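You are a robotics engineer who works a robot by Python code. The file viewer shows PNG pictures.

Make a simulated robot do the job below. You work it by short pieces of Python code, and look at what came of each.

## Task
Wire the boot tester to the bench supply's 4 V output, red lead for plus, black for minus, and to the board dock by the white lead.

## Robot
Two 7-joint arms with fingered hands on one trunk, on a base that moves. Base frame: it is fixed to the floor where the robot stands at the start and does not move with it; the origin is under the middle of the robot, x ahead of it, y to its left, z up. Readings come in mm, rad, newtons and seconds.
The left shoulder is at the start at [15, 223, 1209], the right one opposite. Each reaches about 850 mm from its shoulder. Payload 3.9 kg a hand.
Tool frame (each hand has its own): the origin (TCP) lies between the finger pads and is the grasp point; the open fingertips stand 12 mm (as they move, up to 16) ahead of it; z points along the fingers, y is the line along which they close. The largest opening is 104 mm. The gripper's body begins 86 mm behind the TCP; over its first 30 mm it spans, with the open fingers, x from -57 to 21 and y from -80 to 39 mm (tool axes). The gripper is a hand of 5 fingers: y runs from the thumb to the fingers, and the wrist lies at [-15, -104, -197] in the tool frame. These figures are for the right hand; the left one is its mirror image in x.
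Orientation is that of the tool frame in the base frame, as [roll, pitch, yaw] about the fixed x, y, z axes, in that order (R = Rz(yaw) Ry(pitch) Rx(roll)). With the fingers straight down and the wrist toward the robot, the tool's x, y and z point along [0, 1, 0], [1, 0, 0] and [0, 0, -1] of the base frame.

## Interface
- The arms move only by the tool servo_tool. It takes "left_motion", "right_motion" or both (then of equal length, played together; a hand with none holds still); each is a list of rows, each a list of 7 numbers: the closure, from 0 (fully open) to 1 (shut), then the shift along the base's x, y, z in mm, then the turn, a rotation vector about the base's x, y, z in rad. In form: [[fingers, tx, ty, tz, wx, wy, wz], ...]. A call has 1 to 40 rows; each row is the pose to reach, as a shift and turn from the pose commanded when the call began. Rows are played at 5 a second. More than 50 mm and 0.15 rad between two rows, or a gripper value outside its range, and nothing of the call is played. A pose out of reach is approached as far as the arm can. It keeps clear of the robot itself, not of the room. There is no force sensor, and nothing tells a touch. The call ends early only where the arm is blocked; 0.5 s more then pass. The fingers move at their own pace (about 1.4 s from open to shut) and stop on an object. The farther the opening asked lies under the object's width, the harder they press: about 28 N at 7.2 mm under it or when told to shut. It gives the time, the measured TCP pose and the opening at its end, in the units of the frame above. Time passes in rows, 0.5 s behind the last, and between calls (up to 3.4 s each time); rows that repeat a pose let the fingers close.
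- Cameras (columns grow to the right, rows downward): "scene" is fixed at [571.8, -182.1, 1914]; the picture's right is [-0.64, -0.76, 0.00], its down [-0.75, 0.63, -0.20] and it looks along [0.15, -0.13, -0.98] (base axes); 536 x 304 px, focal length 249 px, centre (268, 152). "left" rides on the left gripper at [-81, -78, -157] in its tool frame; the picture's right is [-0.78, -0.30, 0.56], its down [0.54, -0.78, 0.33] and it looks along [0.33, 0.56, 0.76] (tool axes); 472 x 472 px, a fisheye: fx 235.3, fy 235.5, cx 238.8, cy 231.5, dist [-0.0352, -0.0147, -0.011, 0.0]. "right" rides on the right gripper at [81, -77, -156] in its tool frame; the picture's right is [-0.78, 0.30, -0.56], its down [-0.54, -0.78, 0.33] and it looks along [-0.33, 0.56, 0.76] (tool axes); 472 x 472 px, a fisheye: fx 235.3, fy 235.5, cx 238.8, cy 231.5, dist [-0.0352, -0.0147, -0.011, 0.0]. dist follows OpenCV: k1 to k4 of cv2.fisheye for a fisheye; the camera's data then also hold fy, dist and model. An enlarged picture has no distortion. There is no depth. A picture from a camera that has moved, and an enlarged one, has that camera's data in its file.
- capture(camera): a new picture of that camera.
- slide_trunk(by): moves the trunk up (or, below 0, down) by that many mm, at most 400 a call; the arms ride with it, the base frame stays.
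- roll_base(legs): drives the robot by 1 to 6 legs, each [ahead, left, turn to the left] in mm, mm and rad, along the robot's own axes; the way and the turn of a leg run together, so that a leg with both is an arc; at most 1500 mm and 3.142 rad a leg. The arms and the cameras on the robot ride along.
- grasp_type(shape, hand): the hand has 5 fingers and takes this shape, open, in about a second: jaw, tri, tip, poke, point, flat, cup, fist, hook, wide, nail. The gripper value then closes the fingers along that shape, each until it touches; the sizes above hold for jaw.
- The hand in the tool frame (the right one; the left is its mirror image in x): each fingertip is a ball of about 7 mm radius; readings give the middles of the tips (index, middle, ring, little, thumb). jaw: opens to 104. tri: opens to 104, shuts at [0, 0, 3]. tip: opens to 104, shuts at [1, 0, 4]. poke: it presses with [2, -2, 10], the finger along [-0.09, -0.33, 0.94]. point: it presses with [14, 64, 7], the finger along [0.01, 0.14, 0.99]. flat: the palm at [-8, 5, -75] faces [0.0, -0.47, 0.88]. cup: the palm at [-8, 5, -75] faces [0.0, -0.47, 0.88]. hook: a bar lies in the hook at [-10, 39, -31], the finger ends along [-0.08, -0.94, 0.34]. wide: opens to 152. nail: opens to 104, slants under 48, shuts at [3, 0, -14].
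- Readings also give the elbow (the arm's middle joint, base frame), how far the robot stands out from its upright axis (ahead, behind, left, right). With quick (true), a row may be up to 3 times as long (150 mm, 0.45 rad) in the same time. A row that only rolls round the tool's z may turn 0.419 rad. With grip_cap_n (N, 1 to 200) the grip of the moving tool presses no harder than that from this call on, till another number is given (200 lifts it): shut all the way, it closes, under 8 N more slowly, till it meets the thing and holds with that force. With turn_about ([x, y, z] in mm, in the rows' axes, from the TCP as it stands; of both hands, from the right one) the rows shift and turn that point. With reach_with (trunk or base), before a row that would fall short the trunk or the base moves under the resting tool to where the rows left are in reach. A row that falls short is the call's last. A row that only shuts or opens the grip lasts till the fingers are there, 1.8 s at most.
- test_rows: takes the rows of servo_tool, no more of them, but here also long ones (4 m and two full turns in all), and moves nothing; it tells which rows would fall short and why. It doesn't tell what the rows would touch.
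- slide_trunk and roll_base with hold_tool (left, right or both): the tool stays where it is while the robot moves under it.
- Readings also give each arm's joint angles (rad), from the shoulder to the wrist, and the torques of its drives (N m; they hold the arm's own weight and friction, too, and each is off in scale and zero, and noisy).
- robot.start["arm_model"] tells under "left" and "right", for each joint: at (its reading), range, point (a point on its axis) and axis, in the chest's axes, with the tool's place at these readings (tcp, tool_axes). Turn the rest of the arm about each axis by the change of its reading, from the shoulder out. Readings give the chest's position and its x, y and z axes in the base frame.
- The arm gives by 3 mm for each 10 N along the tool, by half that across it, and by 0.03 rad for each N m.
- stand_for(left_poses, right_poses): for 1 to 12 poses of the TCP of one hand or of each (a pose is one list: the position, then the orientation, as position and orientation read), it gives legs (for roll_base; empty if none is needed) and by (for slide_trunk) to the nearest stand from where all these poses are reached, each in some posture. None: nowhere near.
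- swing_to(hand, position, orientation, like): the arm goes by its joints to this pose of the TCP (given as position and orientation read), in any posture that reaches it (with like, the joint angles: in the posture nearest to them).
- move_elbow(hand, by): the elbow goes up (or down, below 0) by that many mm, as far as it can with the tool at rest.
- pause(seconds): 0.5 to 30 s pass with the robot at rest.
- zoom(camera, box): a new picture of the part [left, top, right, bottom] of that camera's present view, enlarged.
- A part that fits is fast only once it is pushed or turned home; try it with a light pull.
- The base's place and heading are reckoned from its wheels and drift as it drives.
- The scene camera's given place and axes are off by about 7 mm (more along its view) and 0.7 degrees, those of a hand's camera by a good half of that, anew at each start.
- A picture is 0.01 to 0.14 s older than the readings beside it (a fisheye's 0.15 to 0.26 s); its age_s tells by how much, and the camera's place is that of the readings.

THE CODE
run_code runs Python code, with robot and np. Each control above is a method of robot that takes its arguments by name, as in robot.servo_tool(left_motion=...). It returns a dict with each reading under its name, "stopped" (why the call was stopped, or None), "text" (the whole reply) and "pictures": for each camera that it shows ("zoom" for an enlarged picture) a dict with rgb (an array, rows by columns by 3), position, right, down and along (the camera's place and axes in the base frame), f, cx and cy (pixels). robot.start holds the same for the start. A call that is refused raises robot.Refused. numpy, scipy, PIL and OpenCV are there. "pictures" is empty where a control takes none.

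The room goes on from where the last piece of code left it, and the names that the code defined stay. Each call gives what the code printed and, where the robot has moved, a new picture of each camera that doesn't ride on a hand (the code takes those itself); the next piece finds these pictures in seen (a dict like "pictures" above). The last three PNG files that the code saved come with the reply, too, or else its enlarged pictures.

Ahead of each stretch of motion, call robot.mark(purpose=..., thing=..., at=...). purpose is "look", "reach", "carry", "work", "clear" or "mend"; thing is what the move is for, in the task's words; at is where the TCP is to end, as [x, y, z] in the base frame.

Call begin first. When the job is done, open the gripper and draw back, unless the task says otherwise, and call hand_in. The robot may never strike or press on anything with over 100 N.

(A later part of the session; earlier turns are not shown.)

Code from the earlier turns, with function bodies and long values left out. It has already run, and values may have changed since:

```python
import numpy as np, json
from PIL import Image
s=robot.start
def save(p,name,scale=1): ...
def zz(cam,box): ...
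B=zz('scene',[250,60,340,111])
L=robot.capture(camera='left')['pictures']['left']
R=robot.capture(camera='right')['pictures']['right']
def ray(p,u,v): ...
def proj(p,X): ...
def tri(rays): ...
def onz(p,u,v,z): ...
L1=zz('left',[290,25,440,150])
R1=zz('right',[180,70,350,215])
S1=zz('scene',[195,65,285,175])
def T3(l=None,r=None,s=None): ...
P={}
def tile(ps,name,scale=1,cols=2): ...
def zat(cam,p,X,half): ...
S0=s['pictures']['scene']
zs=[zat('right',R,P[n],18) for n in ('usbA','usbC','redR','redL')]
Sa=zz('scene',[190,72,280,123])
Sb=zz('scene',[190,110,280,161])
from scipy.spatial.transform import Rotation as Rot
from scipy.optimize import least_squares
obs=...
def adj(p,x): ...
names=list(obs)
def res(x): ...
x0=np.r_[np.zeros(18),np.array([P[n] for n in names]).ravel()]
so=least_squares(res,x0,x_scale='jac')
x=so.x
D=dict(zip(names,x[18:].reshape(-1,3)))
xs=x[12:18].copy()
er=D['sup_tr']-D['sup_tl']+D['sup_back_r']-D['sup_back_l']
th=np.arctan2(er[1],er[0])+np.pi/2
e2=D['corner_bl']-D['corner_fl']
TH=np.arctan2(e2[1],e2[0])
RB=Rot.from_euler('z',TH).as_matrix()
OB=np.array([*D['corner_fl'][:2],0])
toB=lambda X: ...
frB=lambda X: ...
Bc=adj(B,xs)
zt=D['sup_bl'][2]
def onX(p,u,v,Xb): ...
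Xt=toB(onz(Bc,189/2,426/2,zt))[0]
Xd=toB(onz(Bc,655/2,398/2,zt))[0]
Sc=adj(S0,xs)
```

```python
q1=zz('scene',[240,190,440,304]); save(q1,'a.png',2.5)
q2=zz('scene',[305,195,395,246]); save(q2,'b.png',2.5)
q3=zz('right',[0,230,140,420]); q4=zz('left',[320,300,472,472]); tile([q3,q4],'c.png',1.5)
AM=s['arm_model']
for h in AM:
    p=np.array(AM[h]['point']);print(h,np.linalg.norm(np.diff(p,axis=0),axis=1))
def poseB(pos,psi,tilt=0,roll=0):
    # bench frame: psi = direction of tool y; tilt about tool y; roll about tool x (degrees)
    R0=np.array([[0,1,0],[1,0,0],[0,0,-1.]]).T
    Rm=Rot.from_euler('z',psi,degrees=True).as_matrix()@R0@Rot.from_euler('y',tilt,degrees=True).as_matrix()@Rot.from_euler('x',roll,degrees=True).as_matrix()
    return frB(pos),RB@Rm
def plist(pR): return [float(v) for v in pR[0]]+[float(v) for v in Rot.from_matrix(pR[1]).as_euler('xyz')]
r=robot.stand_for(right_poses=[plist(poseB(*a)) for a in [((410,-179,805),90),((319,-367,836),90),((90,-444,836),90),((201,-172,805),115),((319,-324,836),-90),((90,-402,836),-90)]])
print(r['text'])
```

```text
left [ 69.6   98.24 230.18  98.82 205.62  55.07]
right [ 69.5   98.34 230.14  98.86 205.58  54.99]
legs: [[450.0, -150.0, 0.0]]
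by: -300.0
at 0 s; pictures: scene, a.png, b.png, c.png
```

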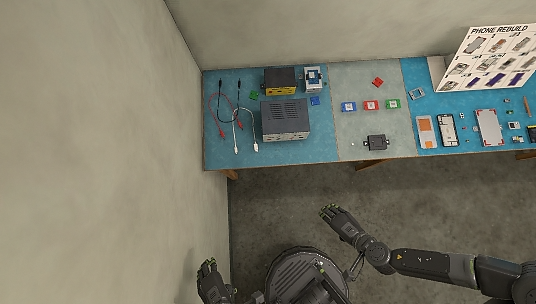

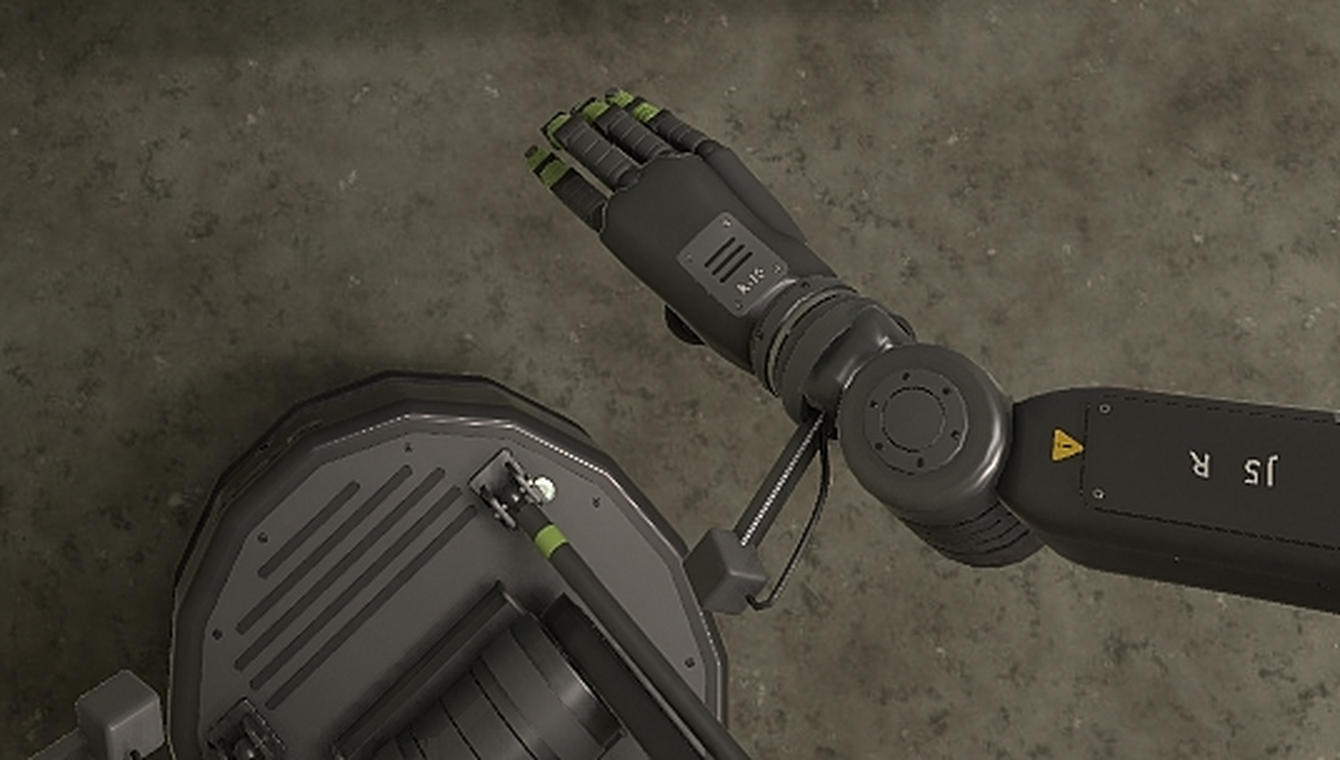

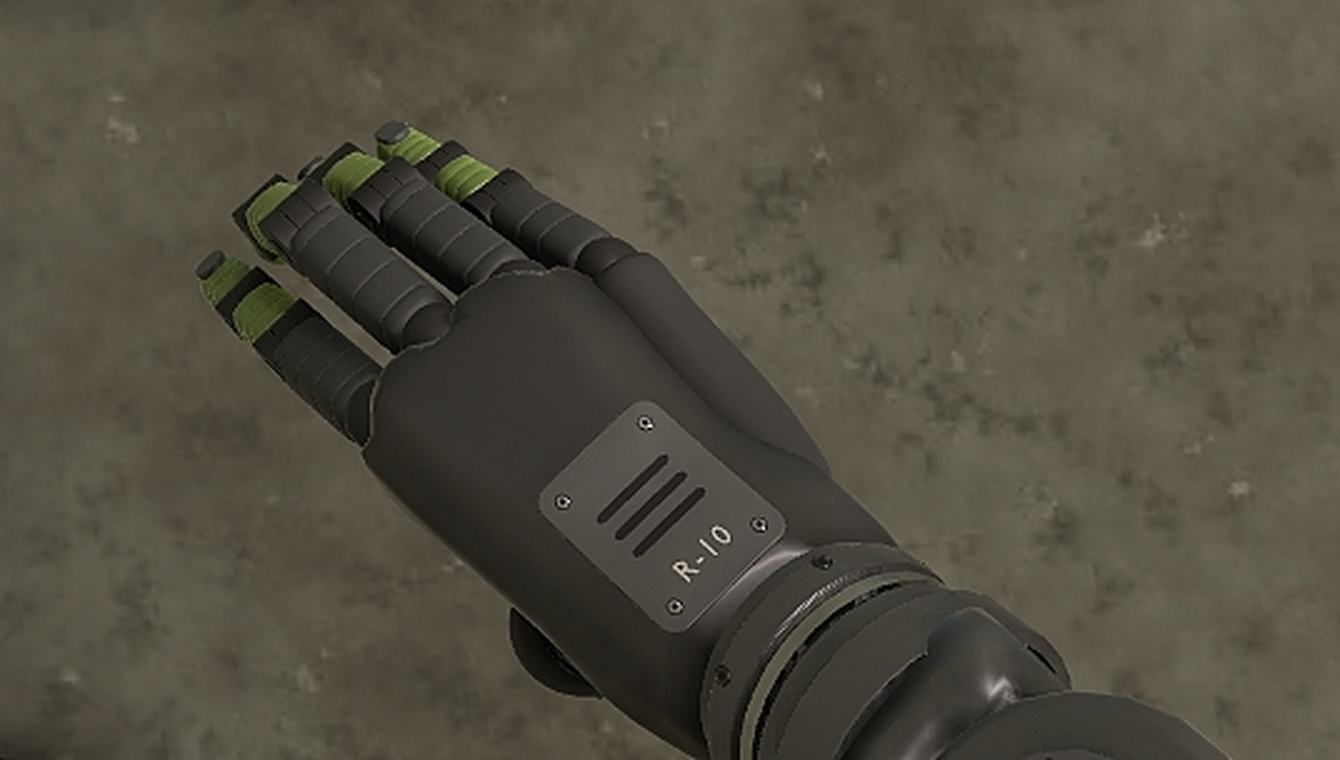

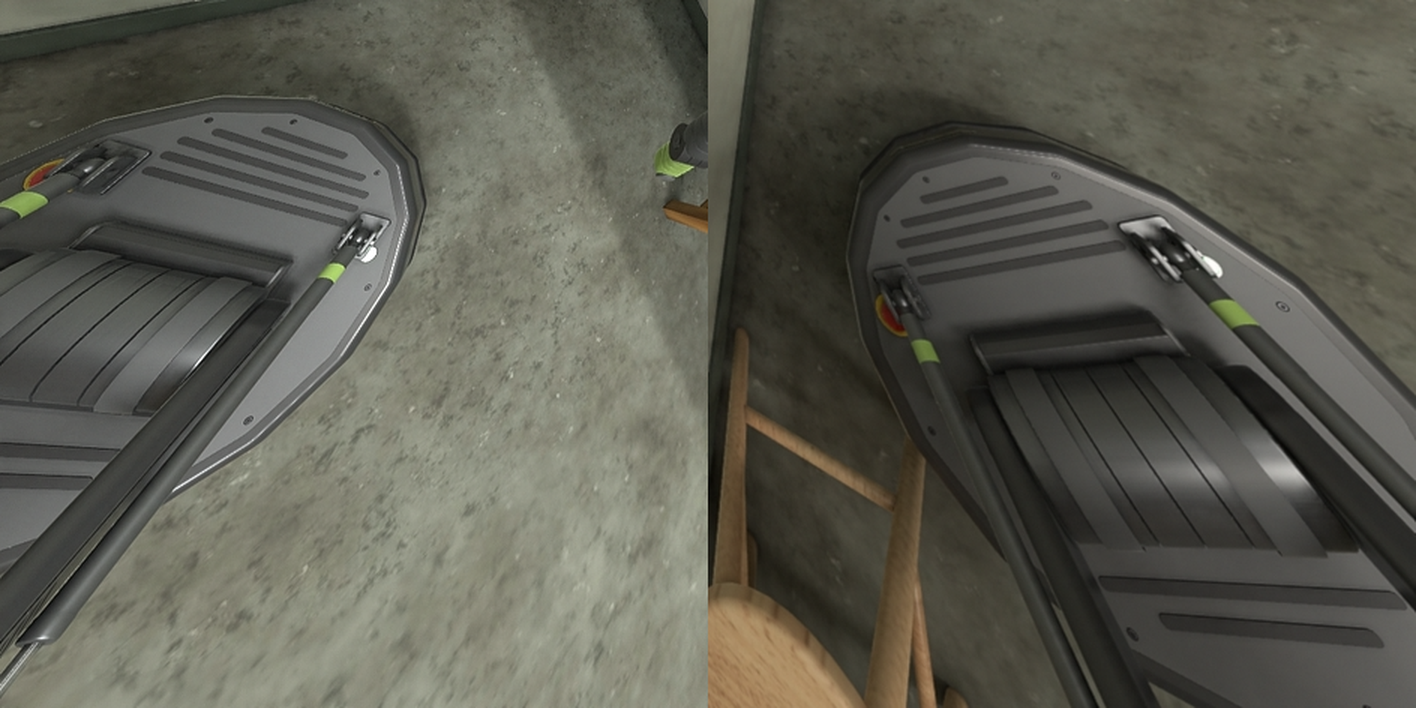

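```python
robot.mark(purpose='reach',thing='black lead',at=[float(v) for v in frB((410,-179,805))])
r=robot.grasp_type(shape='tip',hand='right')
print(r['text'])
q2=zz('scene',[305,195,395,246]); save(q2,'a.png',2)
R2=robot.capture(camera='right')['pictures']['right']; 
q3=zz('right',[170,160,400,390]); save(q3,'b.png',2)
print({a:b for a,b in q3.items() if a!='rgb'})
```

```text
t: 0.9
left_position: [498.1, 77.3, 1052.2]
left_orientation: [-3.141, -0.002, 1.573]
left_opening: 103.6
left_shape: jaw
left_fingertips: [[-5.9, 57.8, 3.2], [11.1, 59.1, 4.4], [28.0, 59.9, 0.1], [43.2, 56.5, -19.0], [-0.2, -59.0, 1.7]]
left_joint angles: [1.009, 0.251, -0.689, 1.892, 0.445, -1.979, 0.805]
left_joint torques: [19.15, 1.78, 3.88, 0.57, -0.5, 0.19, -0.11]
left_elbow: [293.4, 293.5, 1046.5]
right_position: [361.0, -307.9, 992.7]
right_orientation: [-3.139, -0.004, 1.57]
right_opening: 103.2
right_shape: tip
right_fingertips: [[0.1, 57.9, 3.2], [-8.9, -2.8, -42.6], [-24.8, -8.2, -50.2], [-36.5, -10.2, -56.3], [0.1, -59.0, 2.1]]
right_joint angles: [-0.309, 2.307, -0.089, 2.421, 0.714, -0.55, 1.73]
right_joint torques: [7.92, 7.96, 4.23, -1.45, -0.44, -0.15, -0.03]
right_elbow: [103.8, -467.8, 1410.9]
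trunk travel left (down, up): [-323.0, 68.0]
robot x, y, heading: [0.2, -4.0, 0.0]
stands out: [574.0, 353.0, 362.0, 548.0]
chest position: [-24.1, -1.6, 1208.4]
chest axes: [[0.9998, 0.0, -0.019], [0.0, 1.0, 0.0011], [0.019, -0.0011, 0.9998]]
{'position': array([ 286.2, -227.8, 1148.5]), 'right': array([ 0.3 , -0.78,  0.55]), 'down': array([-0.78, -0.53, -0.33]), 'along': array([ 0.55, -0.33, -0.76]), 'f': 302.6, 'cx': 113.1, 'cy': 119.2, 'age_s': 0.184}
at 1 s; pictures: scene, a.png, b.png
```

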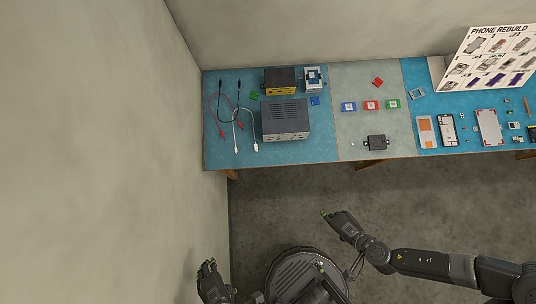

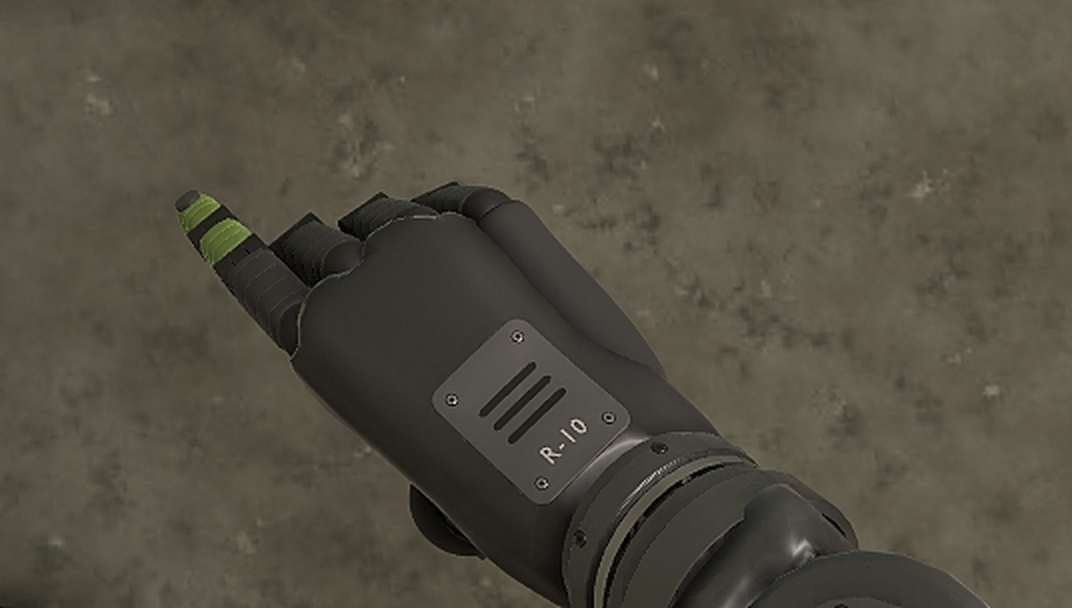

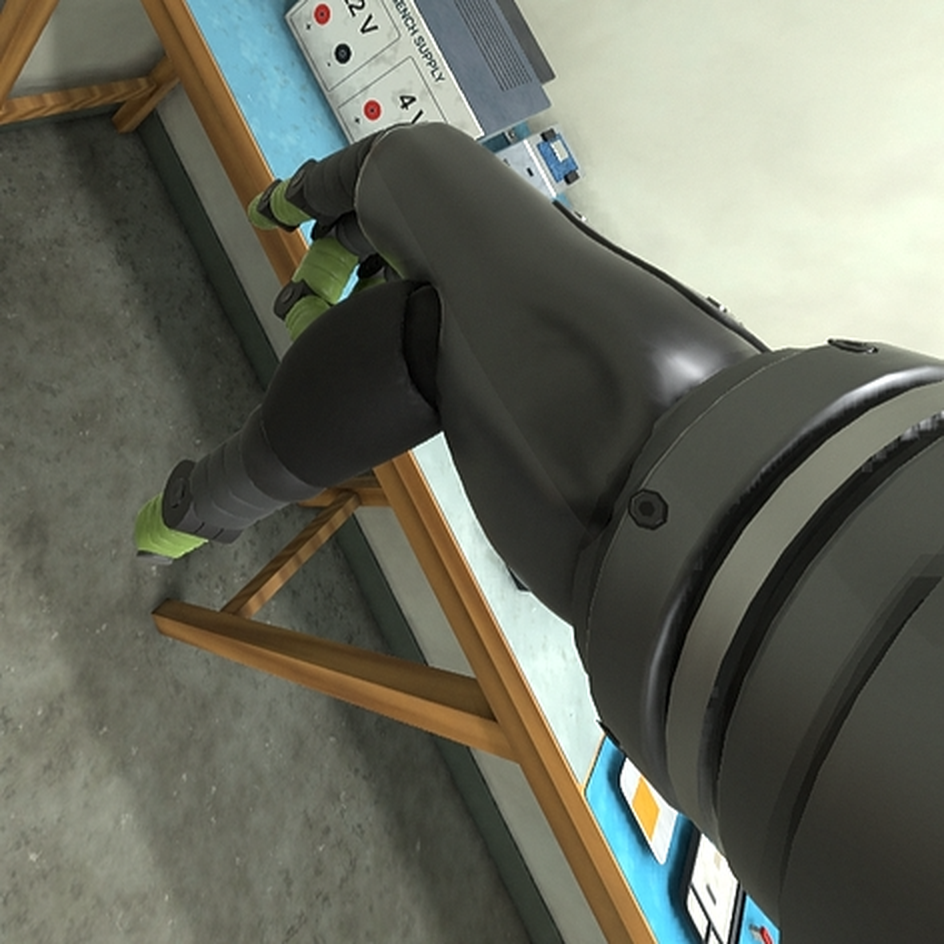

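```python
def tool(r,h): return np.array(r[h+'_position'],float),Rot.from_euler('xyz',r[h+'_orientation']).as_matrix()
p0,R0=tool(r,'right')
def rayT(p,u,v,pR):
    o,d=ray(p,u,v); return (o-pR[0])@pR[1], d@pR[1]
def atax(od,ax,val):
    o,d=od; return o+d*(val-o[ax])/d[ax]
pr=(p0,R0)
q2c=adj(q2,xs)
print('idx tip proj',proj(q3,p0+R0@np.array([0.1,57.9,3.2]))*2,proj(q2c,p0+R0@np.array([0.1,57.9,3.2]))*2,proj(q2,p0+R0@np.array([0.1,57.9,3.2]))*2)
print('thumb tip proj',proj(q3,p0+R0@np.array([0.1,-59,2.1]))*2)
print('mid tip proj',proj(q3,p0+R0@np.array([-8.9,-2.8,-42.6]))*2)
for n,(u,v) in dict(midPIP=(335,235),midPIPlow=(312,235),midphal=(325,268),midphallow=(298,265),midDIP=(292,298),midDIPlow=(275,305),ring=(372,270)).items():
    print(n,[atax(rayT(q3,u/2,v/2,pr),0,x) for x in ((-4,-10) if n!='ring' else (-20,-27))])
for n,(u,v,z) in dict(itip=(192,208,3),iDIP=(213,228,-15),iPIP=(238,260,-35),iMCP=(310,325,-75),iMCPside=(291,358,-75),iPIPside=(218,273,-35),iDIPside=(192,240,-15),side2=(400,482,-100),thumbbulge=(415,535,-85),midPIP=(295,230,-35),midPIPa=(270,245,-35),midPIPb=(312,212,-35),ringPIPa=(338,222,-40),ringPIPb=(383,193,-40),litPIPa=(410,200,-45),litPIPb=(455,183,-45),litout=(495,190,-65),litMCP=(522,203,-80),palmside=(600,275,-100),palm2=(665,372,-125)).items():
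    print(n,atax(rayT(q2c,u/2,v/2,pr),2,z))
```

```text
idx tip proj [263.15 217.88] [217.84 236.89] [201.76 208.03]
thumb tip proj [146.46 560.45]
mid tip proj [335.06 351.69]
midPIP [array([ -4.  ,  35.19, -36.88]), array([-10.  ,  43.02, -28.49])]
midPIPlow [array([ -4.  ,  40.4 , -24.91]), array([-10.  ,  48.6 , -15.67])]
midphal [array([ -4.  ,  23.26, -36.12]), array([-10.  ,  30.25, -27.67])]
midphallow [array([ -4.  ,  29.65, -21.88]), array([-10.  ,  37.09, -12.43])]
midDIP [array([ -4.  ,  16.73, -23.73]), array([-10.  ,  23.25, -14.4 ])]
midDIPlow [array([ -4.  ,  16.66, -15.61]), array([-10.  ,  23.18,  -5.71])]
ring [array([-20.  ,  32.41, -37.33]), array([-27.  ,  39.9 , -29.12])]
itip [ 0.24 69.19  3.  ]
iDIP [  1.97  63.74 -15.  ]
iPIP [  5.44  55.8  -35.  ]
iMCP [  7.89  37.45 -75.  ]
iMCPside [ 17.86  34.52 -75.  ]
iPIPside [ 12.32  56.91 -35.  ]
iDIPside [  9.04  65.27 -15.  ]
side2 [  21.04   -1.71 -100.  ]
thumbbulge [ 25.44 -17.98 -85.  ]
midPIP [-12.85  51.18 -35.  ]
midPIPa [ -4.46  52.84 -35.  ]
midPIPb [-20.08  51.65 -35.  ]
ringPIPa [-22.99  45.66 -40.  ]
ringPIPb [-38.46  43.09 -40.  ]
litPIPa [-42.03  37.61 -45.  ]
litPIPb [-55.13  32.62 -45.  ]
litout [-58.1   28.07 -65.  ]
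litMCP [-58.02  23.98 -80.  ]
palmside [ -56.25    1.53 -100.  ]
palm2 [ -46.24  -20.1  -125.  ]
at 1 s; pictures: none, as the robot has not moved
```

```python
Rc=adj(R,x[6:12]); Lc=adj(L,x[0:6])
for n,(u,v) in dict(leg1=(140,206),leg2=(215,360),leg1back=(198,189),leg3=(293,458)).items(): print(n,toB(onz(Rc,u,v,0)))
print('leg1 L',toB(onz(Lc,353,229,0)),'stool',toB(onz(q4,(740-708)/1.5,330/1.5,0)),toB(onz(q4,(915-708)/1.5,440/1.5,0)),toB(onz(q4,(790-708)/1.5,610/1.5,600)))
for n,(u,v) in dict(a=(290,500),b=(390,372),c=(180,590),d=(600,440),e=(720,650)).items():
    print('base',n,[onz(adj(q1,xs),u/2.5,v/2.5,z) for z in (100,250)])
def FK(h,q,full=False):
    m=AM[h]; Rm=np.eye(3); t=np.zeros(3); pts=[];axs=[]
    for i in range(7):
        a=np.array(m['axis'][i]);a=a/np.linalg.norm(a);p=np.array(m['point'][i])
        pts.append(Rm@p+t);axs.append(Rm@a)
        Ri=Rot.from_rotvec(a*(q[i]-m['at'][i])).as_matrix()
        t=t+Rm@(p-Ri@p);Rm=Rm@Ri
    pos=Rm@np.array(m['tcp'])+t; Rt=Rm@np.array(m['tool_axes']).T
    return (pos,Rt,np.array(pts),np.array(axs)) if full else (pos,Rt)
def IK(h,pos,Rt,q0,iters=60,margin=0.06,w=0.0):
    lo,hi=np.array(AM[h]['range']).T; q=np.array(q0,float); mid=(lo+hi)/2
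    for it in range(iters):
        p,Rm,pts,axs=FK(h,q,True)
        e=np.r_[(pos-p)/200,Rot.from_matrix(Rt@Rm.T).as_rotvec()]
        if np.linalg.norm(e)<1e-4 and w==0: break
        J=np.vstack([np.cross(axs,p-pts).T/200,axs.T])
        Jp=J.T@np.linalg.inv(J@J.T+1e-3*np.eye(6))
        dq=Jp@e
        if w and it<iters-8:
            u=(q-mid)/((hi-lo)/2); dq+=(np.eye(7)-np.linalg.pinv(J)@J)@(-w*u**5)
        n=np.abs(dq).max()
        if n>0.4:dq*=0.4/n
        q=np.clip(q+dq,lo+margin,hi-margin)
    p,Rm=FK(h,q)
    return q,np.linalg.norm(pos-p)+200*np.linalg.norm(Rot.from_matrix(Rt@Rm.T).as_rotvec())
def chest_at(Xb,Yb,hd,z=1208.4):
    Rz=RB@Rot.from_euler('z',hd,degrees=True).as_matrix()
    return frB((Xb,Yb,0))+Rz@np.array([-24.3,2.4,z]),Rz@np.array(s['chest axes']).T
def sols(h,pR,ch,n=10,seed=0):
    rng=np.random.default_rng(seed); lo,hi=np.array(AM[h]['range']).T
    pos=(pR[0]-ch[0])@ch[1];Rt=ch[1].T@pR[1];out=[]
    for k in range(n):
        q,e=IK(h,pos,Rt,lo+(hi-lo)*(0.15+0.7*rng.random(7)),iters=50,w=0.4)
        if e<2 and not any(np.abs(q-o[0]).max()<0.5 for o in out):
            el=toB(ch[0]+ch[1]@FK(h,q,True)[2][3]); out.append((q,el,np.minimum(q-lo,hi-q).min()))
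    return out
import time;t0=time.time()
# tilt sign: right hand, +tilt turns z toward +x (index side). K lean toward tester => z toward -x
print('RIGHT')
ch=chest_at(-190,-420,0)
for n,a in dict(redR=((205,-172,803),115,-12),tplus=((318,-324,833),-90,-12),tusb=((318,-414,833),-90,-12),dock=((318,-527,835),-90,0),s4=((90,-402,836),-90,10),blkR=((405,-179,803),-90,-12),blkL=((412,-87,803),90,-40),usbA=((95,-238,803),93,-12)).items():
    for q,el,m in sols('right',poseB(*a),ch): print(n,q,el.round(),round(m,2))
print('LEFT')
ch=chest_at(-190,-560,0)
for n,a in dict(redR=((205,-172,803),-65,12),tplus=((318,-324,833),90,12),tusb=((318,-414,833),90,12),dock=((318,-527,835),90,0),s4=((90,-444,836),90,-10),s4U=((90,-402,836),-90,40),redL=((168,-86,803),110,40),blkR=((405,-179,803),90,12),blkL=((412,-87,803),90,-10),usbA=((95,-238,803),-87,12),usbC=((88,-145,803),-87,0)).items():
    for q,el,m in sols('left',poseB(*a),ch): print(n,q,el.round(),round(m,2))
print(time.time()-t0)
```

```text
leg1 [ 45.54 -44.49   0.  ]
leg2 [  34.04 -967.53    0.  ]
leg1back [445.51 -38.34   0.  ]
leg3 [   27.12 -2238.05     0.  ]
leg1 L [ 41.4  -23.47   0.  ] stool [-1076.78   -11.67     0.  ] [-1058.95  -316.25     0.  ] [-914.48 -183.34  600.  ]
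base a [array([204.91,   5.9 , 100.  ]), array([235.64,  -9.76, 250.  ])]
base b [array([ 230.24, -154.05,  100.  ]), array([ 258.87, -156.46,  250.  ])]
base c [array([213.59, 145.94, 100.  ]), array([243.6 , 118.69, 250.  ])]
base d [array([  41.09, -273.02,  100.  ]), array([  85.37, -265.59,  250.  ])]
base e [array([-180.3 , -227.85,  100.  ]), array([-117.69, -224.16,  250.  ])]
RIGHT
redR [ 1.15 -0.22 -1.65  0.95 -1.49  0.79  2.07] [ 110. -548. 1074.] 0.18
redR [ 0.97 -0.23 -1.33  0.95  1.31 -0.98 -1.09] [  84. -544. 1031.] 0.17
dock [ 1.48  0.08 -2.02  1.13 -1.78  1.68 -0.47] [ 150. -648. 1165.] 0.32
s4 [ 1.51 -0.24 -2.1   1.72 -1.6   1.73  0.48] [ 137. -545. 1174.] 0.16
s4 [ 1.49 -0.23 -2.09  1.72  1.53 -1.75 -2.66] [ 138. -548. 1169.] 0.17
usbA [ 0.72  0.07 -1.4   1.73  0.61 -1.08 -0.18] [  39. -642.  960.] 0.47
usbA [ 0.41 -0.04 -1.09  1.73 -2.68  1.26  2.64] [ -40. -610.  910.] 0.19
usbA [ 1.4  -0.05 -2.08  1.73 -2.47  0.61 -2.52] [ 143. -605. 1136.] 0.35
LEFT
redR [ 0.85  1.38 -1.4   1.69 -1.14  0.52  1.81] [-112.  -15. 1156.] 0.82
redR [ 1.57 -0.02  2.25  1.69  2.03  1.5   0.09] [ 152. -324. 1190.] 0.31
redR [ 0.    0.65  0.22  1.69  1.21 -1.39 -1.3 ] [-159. -130.  951.] 0.62
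redR [ 0.23  1.28 -0.62  1.69 -1.38  0.7   1.91] [-138.  -23. 1109.] 0.82
redR [-0.03  0.98 -0.07  1.69 -1.68  1.05  1.93] [-164.  -63. 1023.] 0.82
redR [ 0.47  1.34 -0.95  1.69  1.87 -0.61 -1.27] [-125.  -18. 1133.] 0.82
tplus [ 0.73 -0.3   0.18  1.1  -1.05 -1.89  1.29] [  45. -427.  984.] 0.1
tplus [ 1.48  0.31 -2.01  1.1  -1.76  1.7  -0.8 ] [ 139. -251. 1164.] 0.31
tusb [ 1.45  0.08 -2.01  0.94 -1.69  1.75 -0.75] [ 148. -324. 1155.] 0.26
dock [ 1.42 -0.16 -1.97  0.85 -1.78  1.74 -0.51] [ 139. -403. 1145.] 0.24
s4 [ 1.58  0.09 -2.23  2.08 -1.75  1.65  0.54] [ 152. -321. 1194.] 0.34
s4 [ 1.59  0.08 -2.24  2.08  1.4  -1.64 -2.6 ] [ 153. -323. 1197.] 0.33
s4U [ 1.36  1.13 -2.39  2.42  2.63  0.62 -2.53] [ -32.  -42. 1160.] 0.1
s4U [-0.49  0.57 -0.13  2.42  0.78 -0.92 -1.4 ] [-292. -159.  956.] 0.1
s4U [-0.5   0.37 -0.03  2.42 -2.32  1.07  1.57] [-310. -215.  933.] 0.1
s4U [ 0.51  1.25 -1.43  2.42 -0.07 -0.51 -0.02] [-116.  -28. 1102.] 0.1
redL [ 1.09 -0.13  1.49  0.96  1.1   1.55 -2.2 ] [ 112. -355. 1052.] 0.27
redL [ 1.   -0.11  1.3   0.96 -1.86 -1.64  0.91] [  99. -350. 1029.] 0.29
redL [ 1.25  0.78 -1.83  0.96  1.39 -1.89  1.9 ] [  55. -116. 1121.] 0.11
blkL [ 0.98 -0.06  0.92  0.8   1.87  1.06 -1.91] [ 100. -338. 1030.] 0.34
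blkL [ 1.23 -0.14  1.61  0.8   1.21  0.78 -1.9 ] [ 130. -360. 1091.] 0.26
blkL [ 1.12 -0.13  1.34  0.8  -1.65 -0.89  1.21] [ 119. -357. 1065.] 0.27
blkL [ 1.31  0.61 -1.84  0.8  -2.16  1.19 -1.02] [  92. -161. 1127.] 0.7
usbA [ 0.64  1.5  -1.33  2.   -1.18  0.54  1.56] [-147.   -8. 1177.] 0.51
usbA [ 1.62 -0.06  2.37  2.    1.83  1.52 -0.47] [ 153. -340. 1204.] 0.2
usbA [-0.37  0.89  0.14  2.    1.47 -1.23 -1.45] [-234.  -76. 1013.] 0.51
usbA [-0.36  1.3  -0.17  2.   -1.41  0.78  1.68] [-190.  -18. 1118.] 0.51
usbA [ 0.52  1.5  -1.21  2.    1.96 -0.55 -1.57] [-148.   -8. 1175.] 0.51
usbC [ 0.71  1.5  -1.33  1.68 -0.91  0.93  1.34] [-145.   -8. 1179.] 0.84
usbC [ 1.54  0.12  2.22  1.68  1.57  1.57 -0.19] [ 147. -278. 1181.] 0.35
usbC [-0.11  1.42 -0.4   1.68 -1.05  1.03  1.42] [-164.  -10. 1151.] 0.84
usbC [ 0.49  1.5  -1.09  1.68  2.21 -0.95 -1.79] [-148.   -8. 1175.] 0.65
usbC [-0.29  1.16  0.03  1.68  1.81 -1.3  -1.6 ] [-195.  -32. 1078.] 0.71
4.802464962005615
at 1 s; pictures: none, as the robot has not moved
```

```python
qr=zz('right',[0,260,200,460]); ql=zz('left',[272,272,472,472]); tile([qr,ql],'a.png',1.8)
qs=zz('scene',[250,235,372,304]); save(qs,'b.png',2.5)
Lposes=[((205,-172,803),-65,12),((318,-324,833),90,12),((318,-414,833),90,12),((318,-527,835),90,0),((90,-444,836),90,-10),((90,-402,836),-90,40),((168,-86,803),110,40),((405,-179,803),90,12),((412,-87,803),90,-10),((95,-238,803),-87,12)]
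r=robot.stand_for(left_poses=[plist(poseB(*a)) for a in Lposes]); print(r['text'])
Rposes=[((205,-172,803),115,-12),((318,-324,833),-90,-12),((318,-414,833),-90,-12),((318,-527,835),-90,0),((90,-402,836),-90,10),((405,-179,803),-90,-12),((412,-87,803),90,-40),((95,-238,803),93,-12)]
r=robot.stand_for(right_poses=[plist(poseB(*a)) for a in Rposes]); print(r['text'])
print(toB([450,-154,0]))
```

```text
legs: [[450.0, -375.0, 0.0], [0.0, 0.0, -1.571]]
by: 0.0
legs: [[525.0, -300.0, 0.0], [0.0, 0.0, 0.524]]
by: 0.0
[-287.88 -327.55    0.  ]
at 1 s; pictures: scene, a.png, b.png
```

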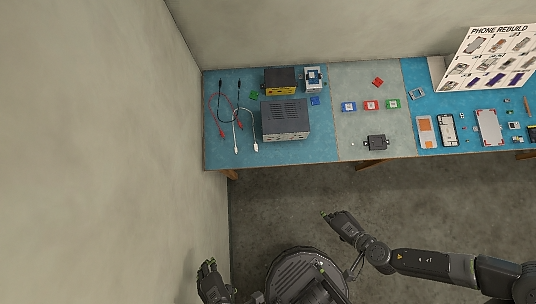

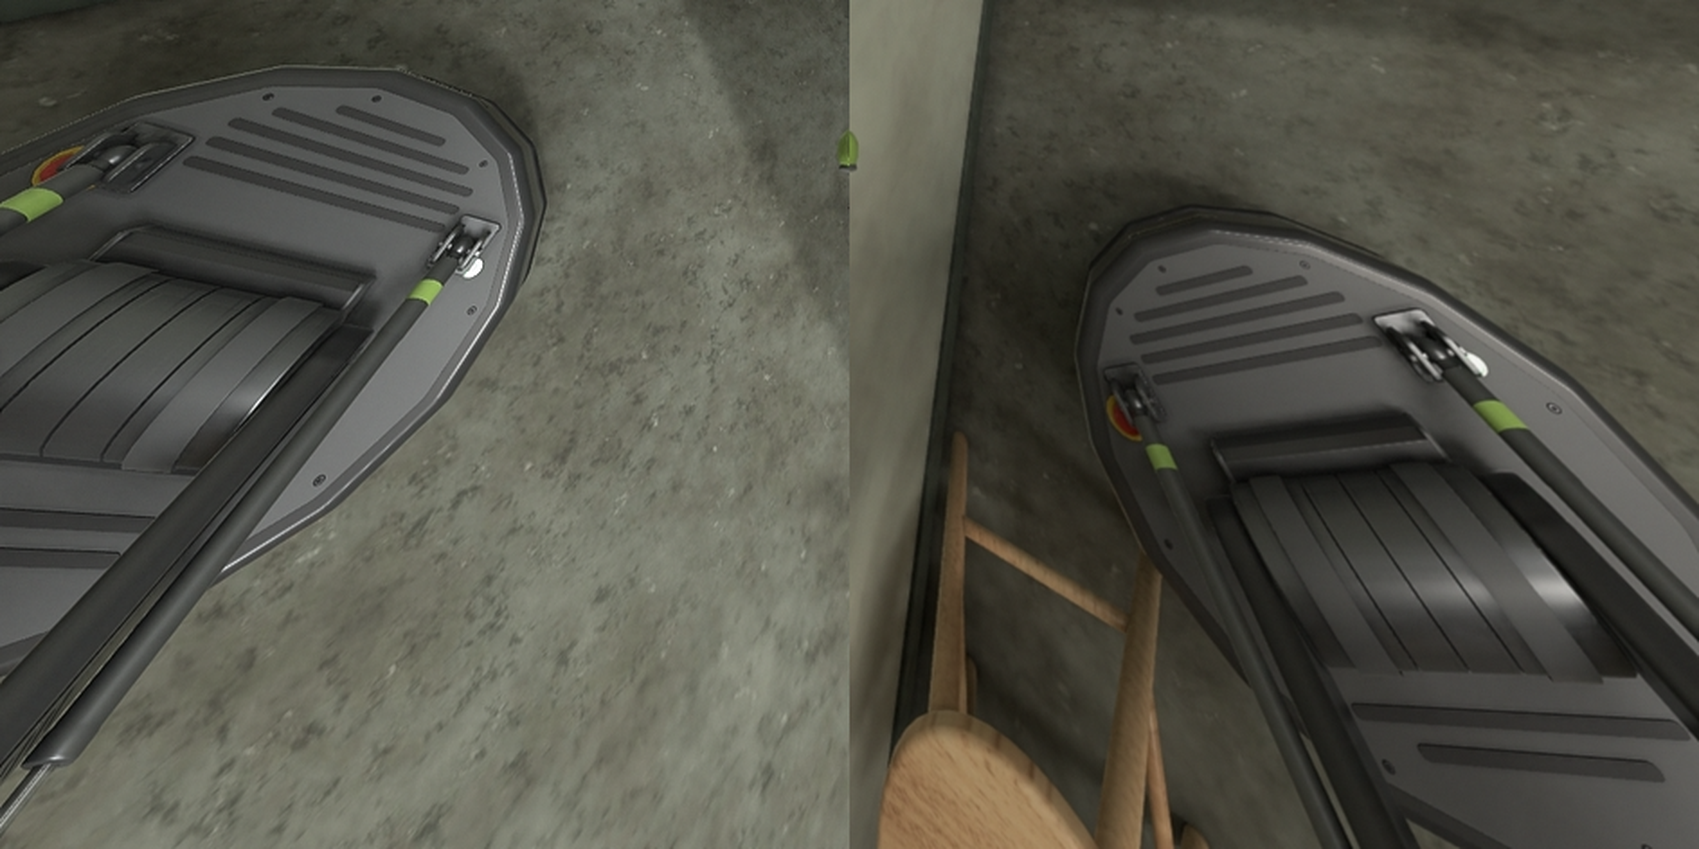

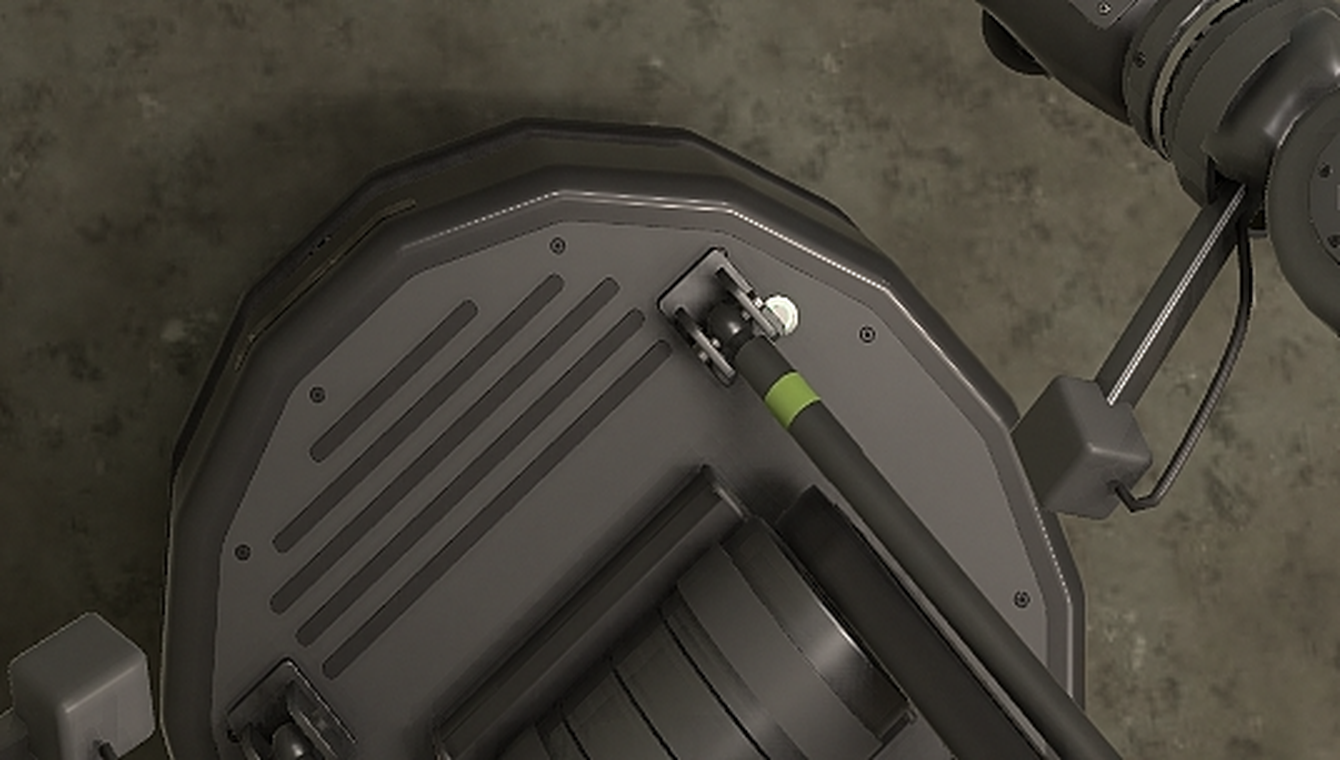

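```python
qrc,qlc,qsc=adj(qr,x[6:12]),adj(ql,x[0:6]),adj(qs,xs)
m=tri([ray(qrc,462/1.8,245/1.8),ray(qlc,(1440-849)/1.8,347/1.8),ray(qsc,728/2.5,320/2.5)]);print(m)
g=tri([ray(qrc,428/1.8,291/1.8),ray(qlc,(1500-849)/1.8,415/1.8),ray(qsc,792/2.5,400/2.5)]);print(g)
print(atax(ray(qrc,48/1.8,757/1.8),1,m[0][1]))
print('cyl',tri([ray(qrc,372/1.8,275/1.8),ray(qlc,(1410-849)/1.8,412/1.8),ray(qsc,707/2.5,465/2.5)]))
print('beam',atax(ray(qrc,0/1.8,690/1.8),1,m[0][1]+15),atax(ray(qrc,335/1.8,330/1.8),1,m[0][1]+15))
def best(h,a,ch,n=12):
    o=sols(h,poseB(*a),ch,n=n)
    o=[t for t in o if t[1][1]<-70]
    return max([t[2] for t in o],default=-1)
for Xb in (-150,-190):
  for Yb,hd in ((-450,0),(-520,0),(-600,0),(-520,15),(-600,15),(-680,15),(-520,-15),(-600,30)):
    ch=chest_at(Xb,Yb,hd)
    print(Xb,Yb,hd,np.array([best('left',a,ch,8) for a in Lposes]))
```

```text
(array([ 119.46, -168.89,  293.5 ]), [1.9, 1.3, 3.1])
(array([  70.46, -168.43,  301.78]), [3.5, 1.5, 3.5])
[-108.03 -168.89  504.52]
cyl (array([  67.17, -107.24,  272.  ]), [2.9, 2.1, 5.0])
beam [  22.52 -153.89  689.92] [ 116.87 -153.89  595.31]
-150 -450 0 [ 0.11  0.27  0.19 -1.    0.16 -1.   -1.    0.38  0.21 -1.  ]
-150 -520 0 [ 0.61  0.3   0.25  0.18  0.32 -1.    0.13  0.43  0.63  0.11]
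-150 -600 0 [ 0.66  0.32  0.29  0.3   0.26 -1.    0.32  0.51  0.34  0.51]
-150 -520 15 [ 0.72  0.27  0.07 -1.    0.17  0.13  0.07 -1.    0.65 -1.  ]
-150 -600 15 [ 0.88  0.33  0.27  0.1   0.32  0.17  0.27 -1.    0.37  0.66]
-150 -680 15 [ 1.1   0.38  0.32  0.31  0.26  0.28 -1.   -1.   -1.    0.89]
-150 -520 -15 [ 0.49  0.28  0.28  0.29 -1.   -1.    0.32  0.22  0.33  0.25]
-150 -600 30 [ 1.08  0.06 -1.   -1.    0.25  0.32 -1.   -1.   -1.    0.87]
-190 -450 0 [ 0.14  0.25  0.11 -1.    0.2   0.12 -1.   -1.    0.67 -1.  ]
-190 -520 0 [ 0.67  0.29  0.23  0.1   0.34  0.09  0.18 -1.    0.7   0.13]
-190 -600 0 [ 0.93  0.32  0.28  0.3   0.31  0.13  0.39 -1.    0.42  0.6 ]
-190 -520 15 [ 0.69  0.17 -1.   -1.    0.2   0.22  0.18 -1.   -1.   -1.  ]
-190 -600 15 [ 1.12  0.34  0.14 -1.    0.35  0.26 -1.   -1.   -1.    0.77]
-190 -680 15 [ 1.03  0.41  0.33  0.22  0.32  0.37 -1.   -1.   -1.    1.  ]
-190 -520 -15 [ 0.59  0.29  0.27  0.28 -1.   -1.    0.35  0.31  0.36  0.32]
-190 -600 30 [ 0.99 -1.   -1.   -1.    0.25  0.43 -1.   -1.   -1.    0.99]
at 1 s; pictures: none, as the robot has not moved
```

```python
R1c,L1c,S1c=adj(R1,x[6:12]),adj(L1,x[0:6]),adj(S1,xs)
def hline(p,u,v):
    o,d=ray(p,u,v); o=toB(o);d=d@RB; o[2]=0;d[2]=0; return o,d/np.linalg.norm(d)
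rs=[hline(R1c,795/2,5/2),hline(R1c,600/2,238/2),hline(L1c,3/2,305/2),hline(L1c,50/2,485/2),hline(S1c,450/3,4/3),hline(adj(S0,xs),165,3)]
print('wall corner',tri(rs))
print('back wall foot',toB(onz(Lc,400,164,0)),toB(onz(Rc,220,212,0)),toB(onz(Rc,250,270,0)))
lo_,hi_=np.array(AM['left']['range']).T
def ikB(h,a,ch,q0,w=0.5,iters=70):
    pR=poseB(*a) if len(a)>2 or np.ndim(a[1])==0 else a
    q,e=IK(h,(pR[0]-ch[0])@ch[1],ch[1].T@pR[1],q0,iters=iters,w=w,margin=0.03)
    return q,e,toB(ch[0]+ch[1]@FK(h,q,True)[2][3])
qK=[1.48,0.31,-2.01,1.1,1.38,-1.7,2.34]; qP=[0.85,1.38,-1.4,1.69,2.0,-0.52,-1.33]
LP=[('blkR',((404,-179,803),90,-6),qK),('t-',((319,-367,836),90,12),qK),('tu',((319,-414,836),90,12),qK),('dock',((319,-527,836),90,0),qK),('redR',((205,-172,803),-65,12),qP),('blkL',((412,-87,803),87,-15),qK),('sK',((75,-444,838),90,-15),qK),('redL',((168,-86,803),110,38),qK),('sU',((75,-402,838),-90,38),[0.3,1.25,-1.3,2.3,1.0,-0.5,-1.0]),('usbA',((95,-238,803),-87,12),qP)]
print([n for n,_,_ in LP])
for Xb,Yb,hd in ((-150,-600,0),(-150,-640,0),(-150,-680,0),(-120,-640,0),(-120,-680,5),(-120,-720,10),(-150,-660,8),(-180,-640,0)):
    ch=chest_at(Xb,Yb,hd);o=[]
    for n,a,q0 in LP:
        q,e,el=ikB('left',a,ch,q0); o.append(np.minimum(q-lo_,hi_-q).min() if e<2 else -e)
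    print(Xb,Yb,hd,np.array(o))
ch=chest_at(-140,-660,3)
for n,a,q0 in LP:
    q,e,el=ikB('left',a,ch,q0); print(n,q,round(e,1),el.round())
```

```text
wall corner (array([497.61,   8.81,   0.  ]), [0.4, 3.2, 0.4, 1.9, 2.6, 3.2])
back wall foot [ 458.2  -324.94    0.  ] [ 521.37 -224.67    0.  ] [ 528.33 -633.62    0.  ]
['blkR', 't-', 'tu', 'dock', 'redR', 'blkL', 'sK', 'redL', 'sU', 'usbA']
-150 -600 0 [ 0.43  0.23  0.23  0.19  0.81  0.67  0.12  0.18 -4.15  0.51]
-150 -640 0 [0.49 0.23 0.23 0.19 0.87 0.77 0.13 0.2  0.08 0.48]
-150 -680 0 [0.57 0.24 0.23 0.19 0.83 0.84 0.06 0.23 0.15 0.4 ]
-120 -640 0 [0.45 0.22 0.23 0.11 0.38 0.72 0.07 0.2  0.04 0.49]
-120 -680 5 [0.54 0.24 0.23 0.19 0.84 0.85 0.04 0.22 0.14 0.46]
-120 -720 10 [0.66 0.26 0.24 0.19 0.74 0.55 0.04 0.26 0.25 0.67]
-150 -660 8 [0.59 0.25 0.23 0.19 0.88 0.67 0.16 0.2  0.16 0.75]
-180 -640 0 [0.56 0.24 0.23 0.2  0.95 0.77 0.15 0.19 0.12 0.51]
blkR [ 0.98  0.67 -1.1   1.03  0.49 -1.48  1.94] 0.0 [  77. -231. 1062.]
t- [ 1.43  0.5  -1.89  1.36  1.23 -1.77  2.38] 0.0 [ 147. -278. 1155.]
tu [ 1.45  0.38 -1.93  1.33  1.3  -1.77  2.45] 0.0 [ 164. -311. 1159.]
dock [ 1.4   0.18 -1.87  1.36  1.21 -1.81  2.77] 0.0 [ 180. -378. 1142.]
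redR [-0.14  1.08  0.04  1.51  1.72 -1.1  -1.53] 0.0 [-156. -144. 1053.]
blkL [ 0.85  0.75 -0.85  0.94  0.38 -1.19  1.79] 0.0 [  45. -210. 1051.]
sK [-0.49 -0.2  -0.45  2.42 -1.09 -1.75  1.55] 0.0 [-273. -512.  920.]
redL [ 1.21  0.91 -1.78  0.94  1.24 -1.8   1.73] 0.0 [  49. -176. 1124.]
sU [ 0.13  1.62 -1.21  2.4  -0.93 -0.16  0.78] 0.0 [-147. -105. 1208.]
usbA [ 0.69  1.63 -1.45  1.83  2.38 -0.69 -2.12] 0.0 [-152. -105. 1210.]
at 1 s; pictures: none, as the robot has not moved
```

```python
ft=toB(onz(Sc,357,169,0)); print('leg2 by scene',ft)
tgt=frB((-150,-655,0)); hd=np.radians(8)+TH
Dv=tgt[:2]-np.array([0.2,-4.0]); c,s_=np.cos(-hd/2),np.sin(-hd/2)
v=(hd/2)/np.sin(hd/2)*np.array([c*Dv[0]-s_*Dv[1],s_*Dv[0]+c*Dv[1]])
print(tgt,hd,v)
assert ft[1]<-930
robot.mark(purpose='reach',thing='black lead',at=[float(t) for t in frB((404,-179,803))])
r=robot.grasp_type(shape='tip',hand='left')
r=robot.roll_base(legs=[[float(v[0]),float(v[1]),float(hd)]])
print(r['text'])
L=robot.capture(camera='left')['pictures']['left']; R=robot.capture(camera='right')['pictures']['right']
tile([L,R],'a.png',1.8)
```

```text
leg2 by scene [  43.98 -978.2     0.  ]
[ 366.88 -499.43    0.  ] -0.4950743120600922 [ 481.79 -394.51]
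t: 5.7
left_position: [837.6, -666.8, 1051.5]
left_orientation: [-3.139, -0.004, 1.057]
left_opening: 104.2
left_shape: tip
left_fingertips: [[0.7, 58.0, 2.0], [9.5, -3.4, -46.4], [25.2, -6.9, -54.4], [36.2, -8.3, -62.3], [1.0, -60.1, 2.3]]
left_joint angles: [1.009, 0.25, -0.689, 1.89, 0.443, -1.977, 0.806]
left_joint torques: [20.06, 1.37, 4.25, 1.03, -0.48, 0.1, -0.12]
left_elbow: [764.0, -375.2, 1044.8]
right_position: [530.1, -934.3, 992.1]
right_orientation: [-3.139, -0.003, 1.056]
right_opening: 103.9
right_shape: tip
right_fingertips: [[0.3, 57.4, 2.2], [-8.8, -3.9, -47.5], [-25.8, -6.6, -55.0], [-35.9, -9.4, -61.0], [0.1, -59.9, 1.6]]
right_joint angles: [-0.311, 2.309, -0.087, 2.421, 0.716, -0.55, 1.73]
right_joint torques: [8.06, 7.74, 4.13, -1.26, -0.41, -0.19, 0.01]
right_elbow: [226.7, -947.1, 1408.0]
trunk travel left (down, up): [-323.0, 68.0]
robot x, y, heading: [369.8, -485.7, -0.511]
stands out: [566.0, 353.0, 361.0, 549.0]
chest position: [345.2, -478.0, 1209.2]
chest axes: [[0.8705, -0.4918, -0.0194], [0.4919, 0.8706, 0.0016], [0.0161, -0.0109, 0.9998]]
at 6 s; pictures: scene, a.png
```

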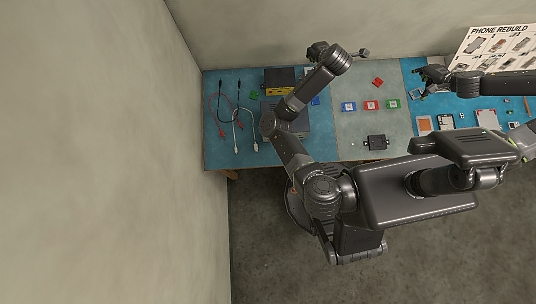

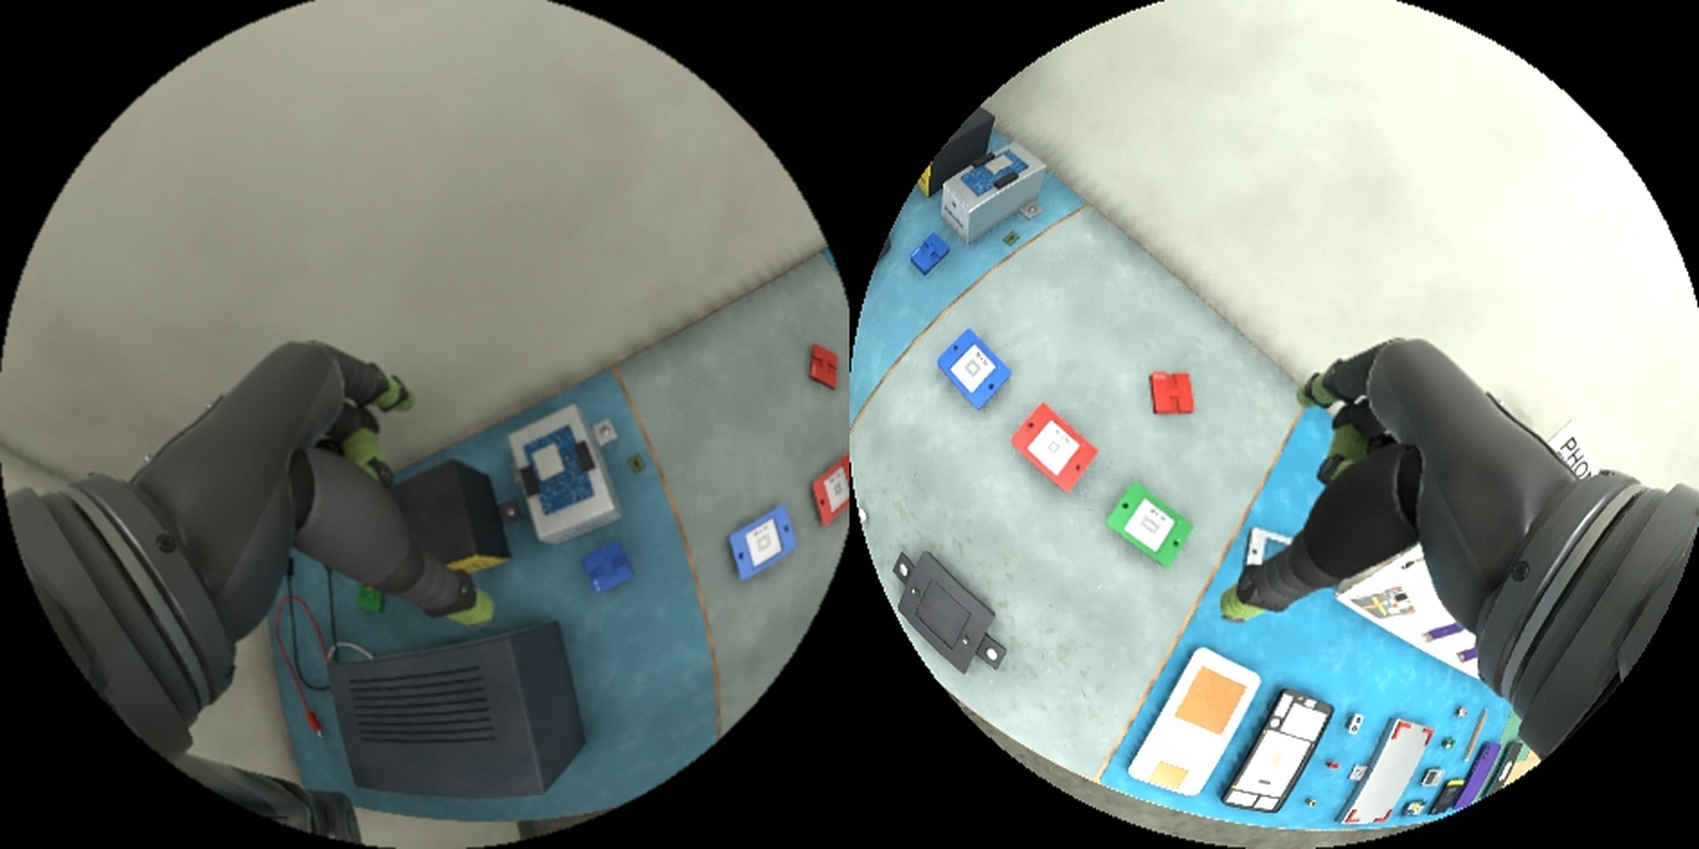

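```python
def camM(p): return np.array([p['right'],p['down'],p['along']]).T
def intool(p,pR):
    return (np.array(p['position'])-pR[0])@pR[1], pR[1].T@camM(p)
cur=r
for h,pp,rr in (('left',s['pictures']['left'],s),('left',L,r),('right',s['pictures']['right'],s),('right',R,r)):
    t,M=intool(pp,tool(rr,h)); print(h,t,Rot.from_matrix(M).as_rotvec()*1000)
t,M=intool(q3,pr);print(t,Rot.from_matrix(M).as_rotvec()*1000)
c1=robot.capture(camera='left'); print(c1.keys()); print(c1['text'])
t0=time.time()
for k in range(3):
    z=zz('left',[250,220,350,320]);print(z['position'],z['along']*1000,z['f'],z['age_s'])
print(time.time()-t0, L['position'],L['along']*1000)
```

```text
left [ -81.82  -77.77 -156.82] [ -670.52  -669.5  -2506.72]
left [ -80.95  -77.   -157.83] [ -673.79  -671.34 -2506.43]
right [  81.25  -77.17 -156.34] [-675.39  672.35 2504.57]
right [  81.53  -76.47 -157.56] [-674.45  672.4  2505.72]
[  80.66  -75.27 -155.28] [-674.84  672.37 2505.11]
dict_keys(['stopped', 'text', 'taken', 'pictures'])
taken
[ 730.8 -700.2 1209.2] [ 647.9   21.5 -761.5] 937.2 0.217
[ 730.8 -700.2 1209.2] [ 647.9   21.5 -761.5] 937.2 0.217
[ 730.8 -700.2 1209.2] [ 647.9   21.5 -761.5] 937.2 0.217
1.3432817459106445 [ 730.8 -700.2 1209.2] [ 647.9   21.5 -761.5]
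at 6 s; pictures: 041_zoom.png, 042_zoom.png, 043_zoom.png
```

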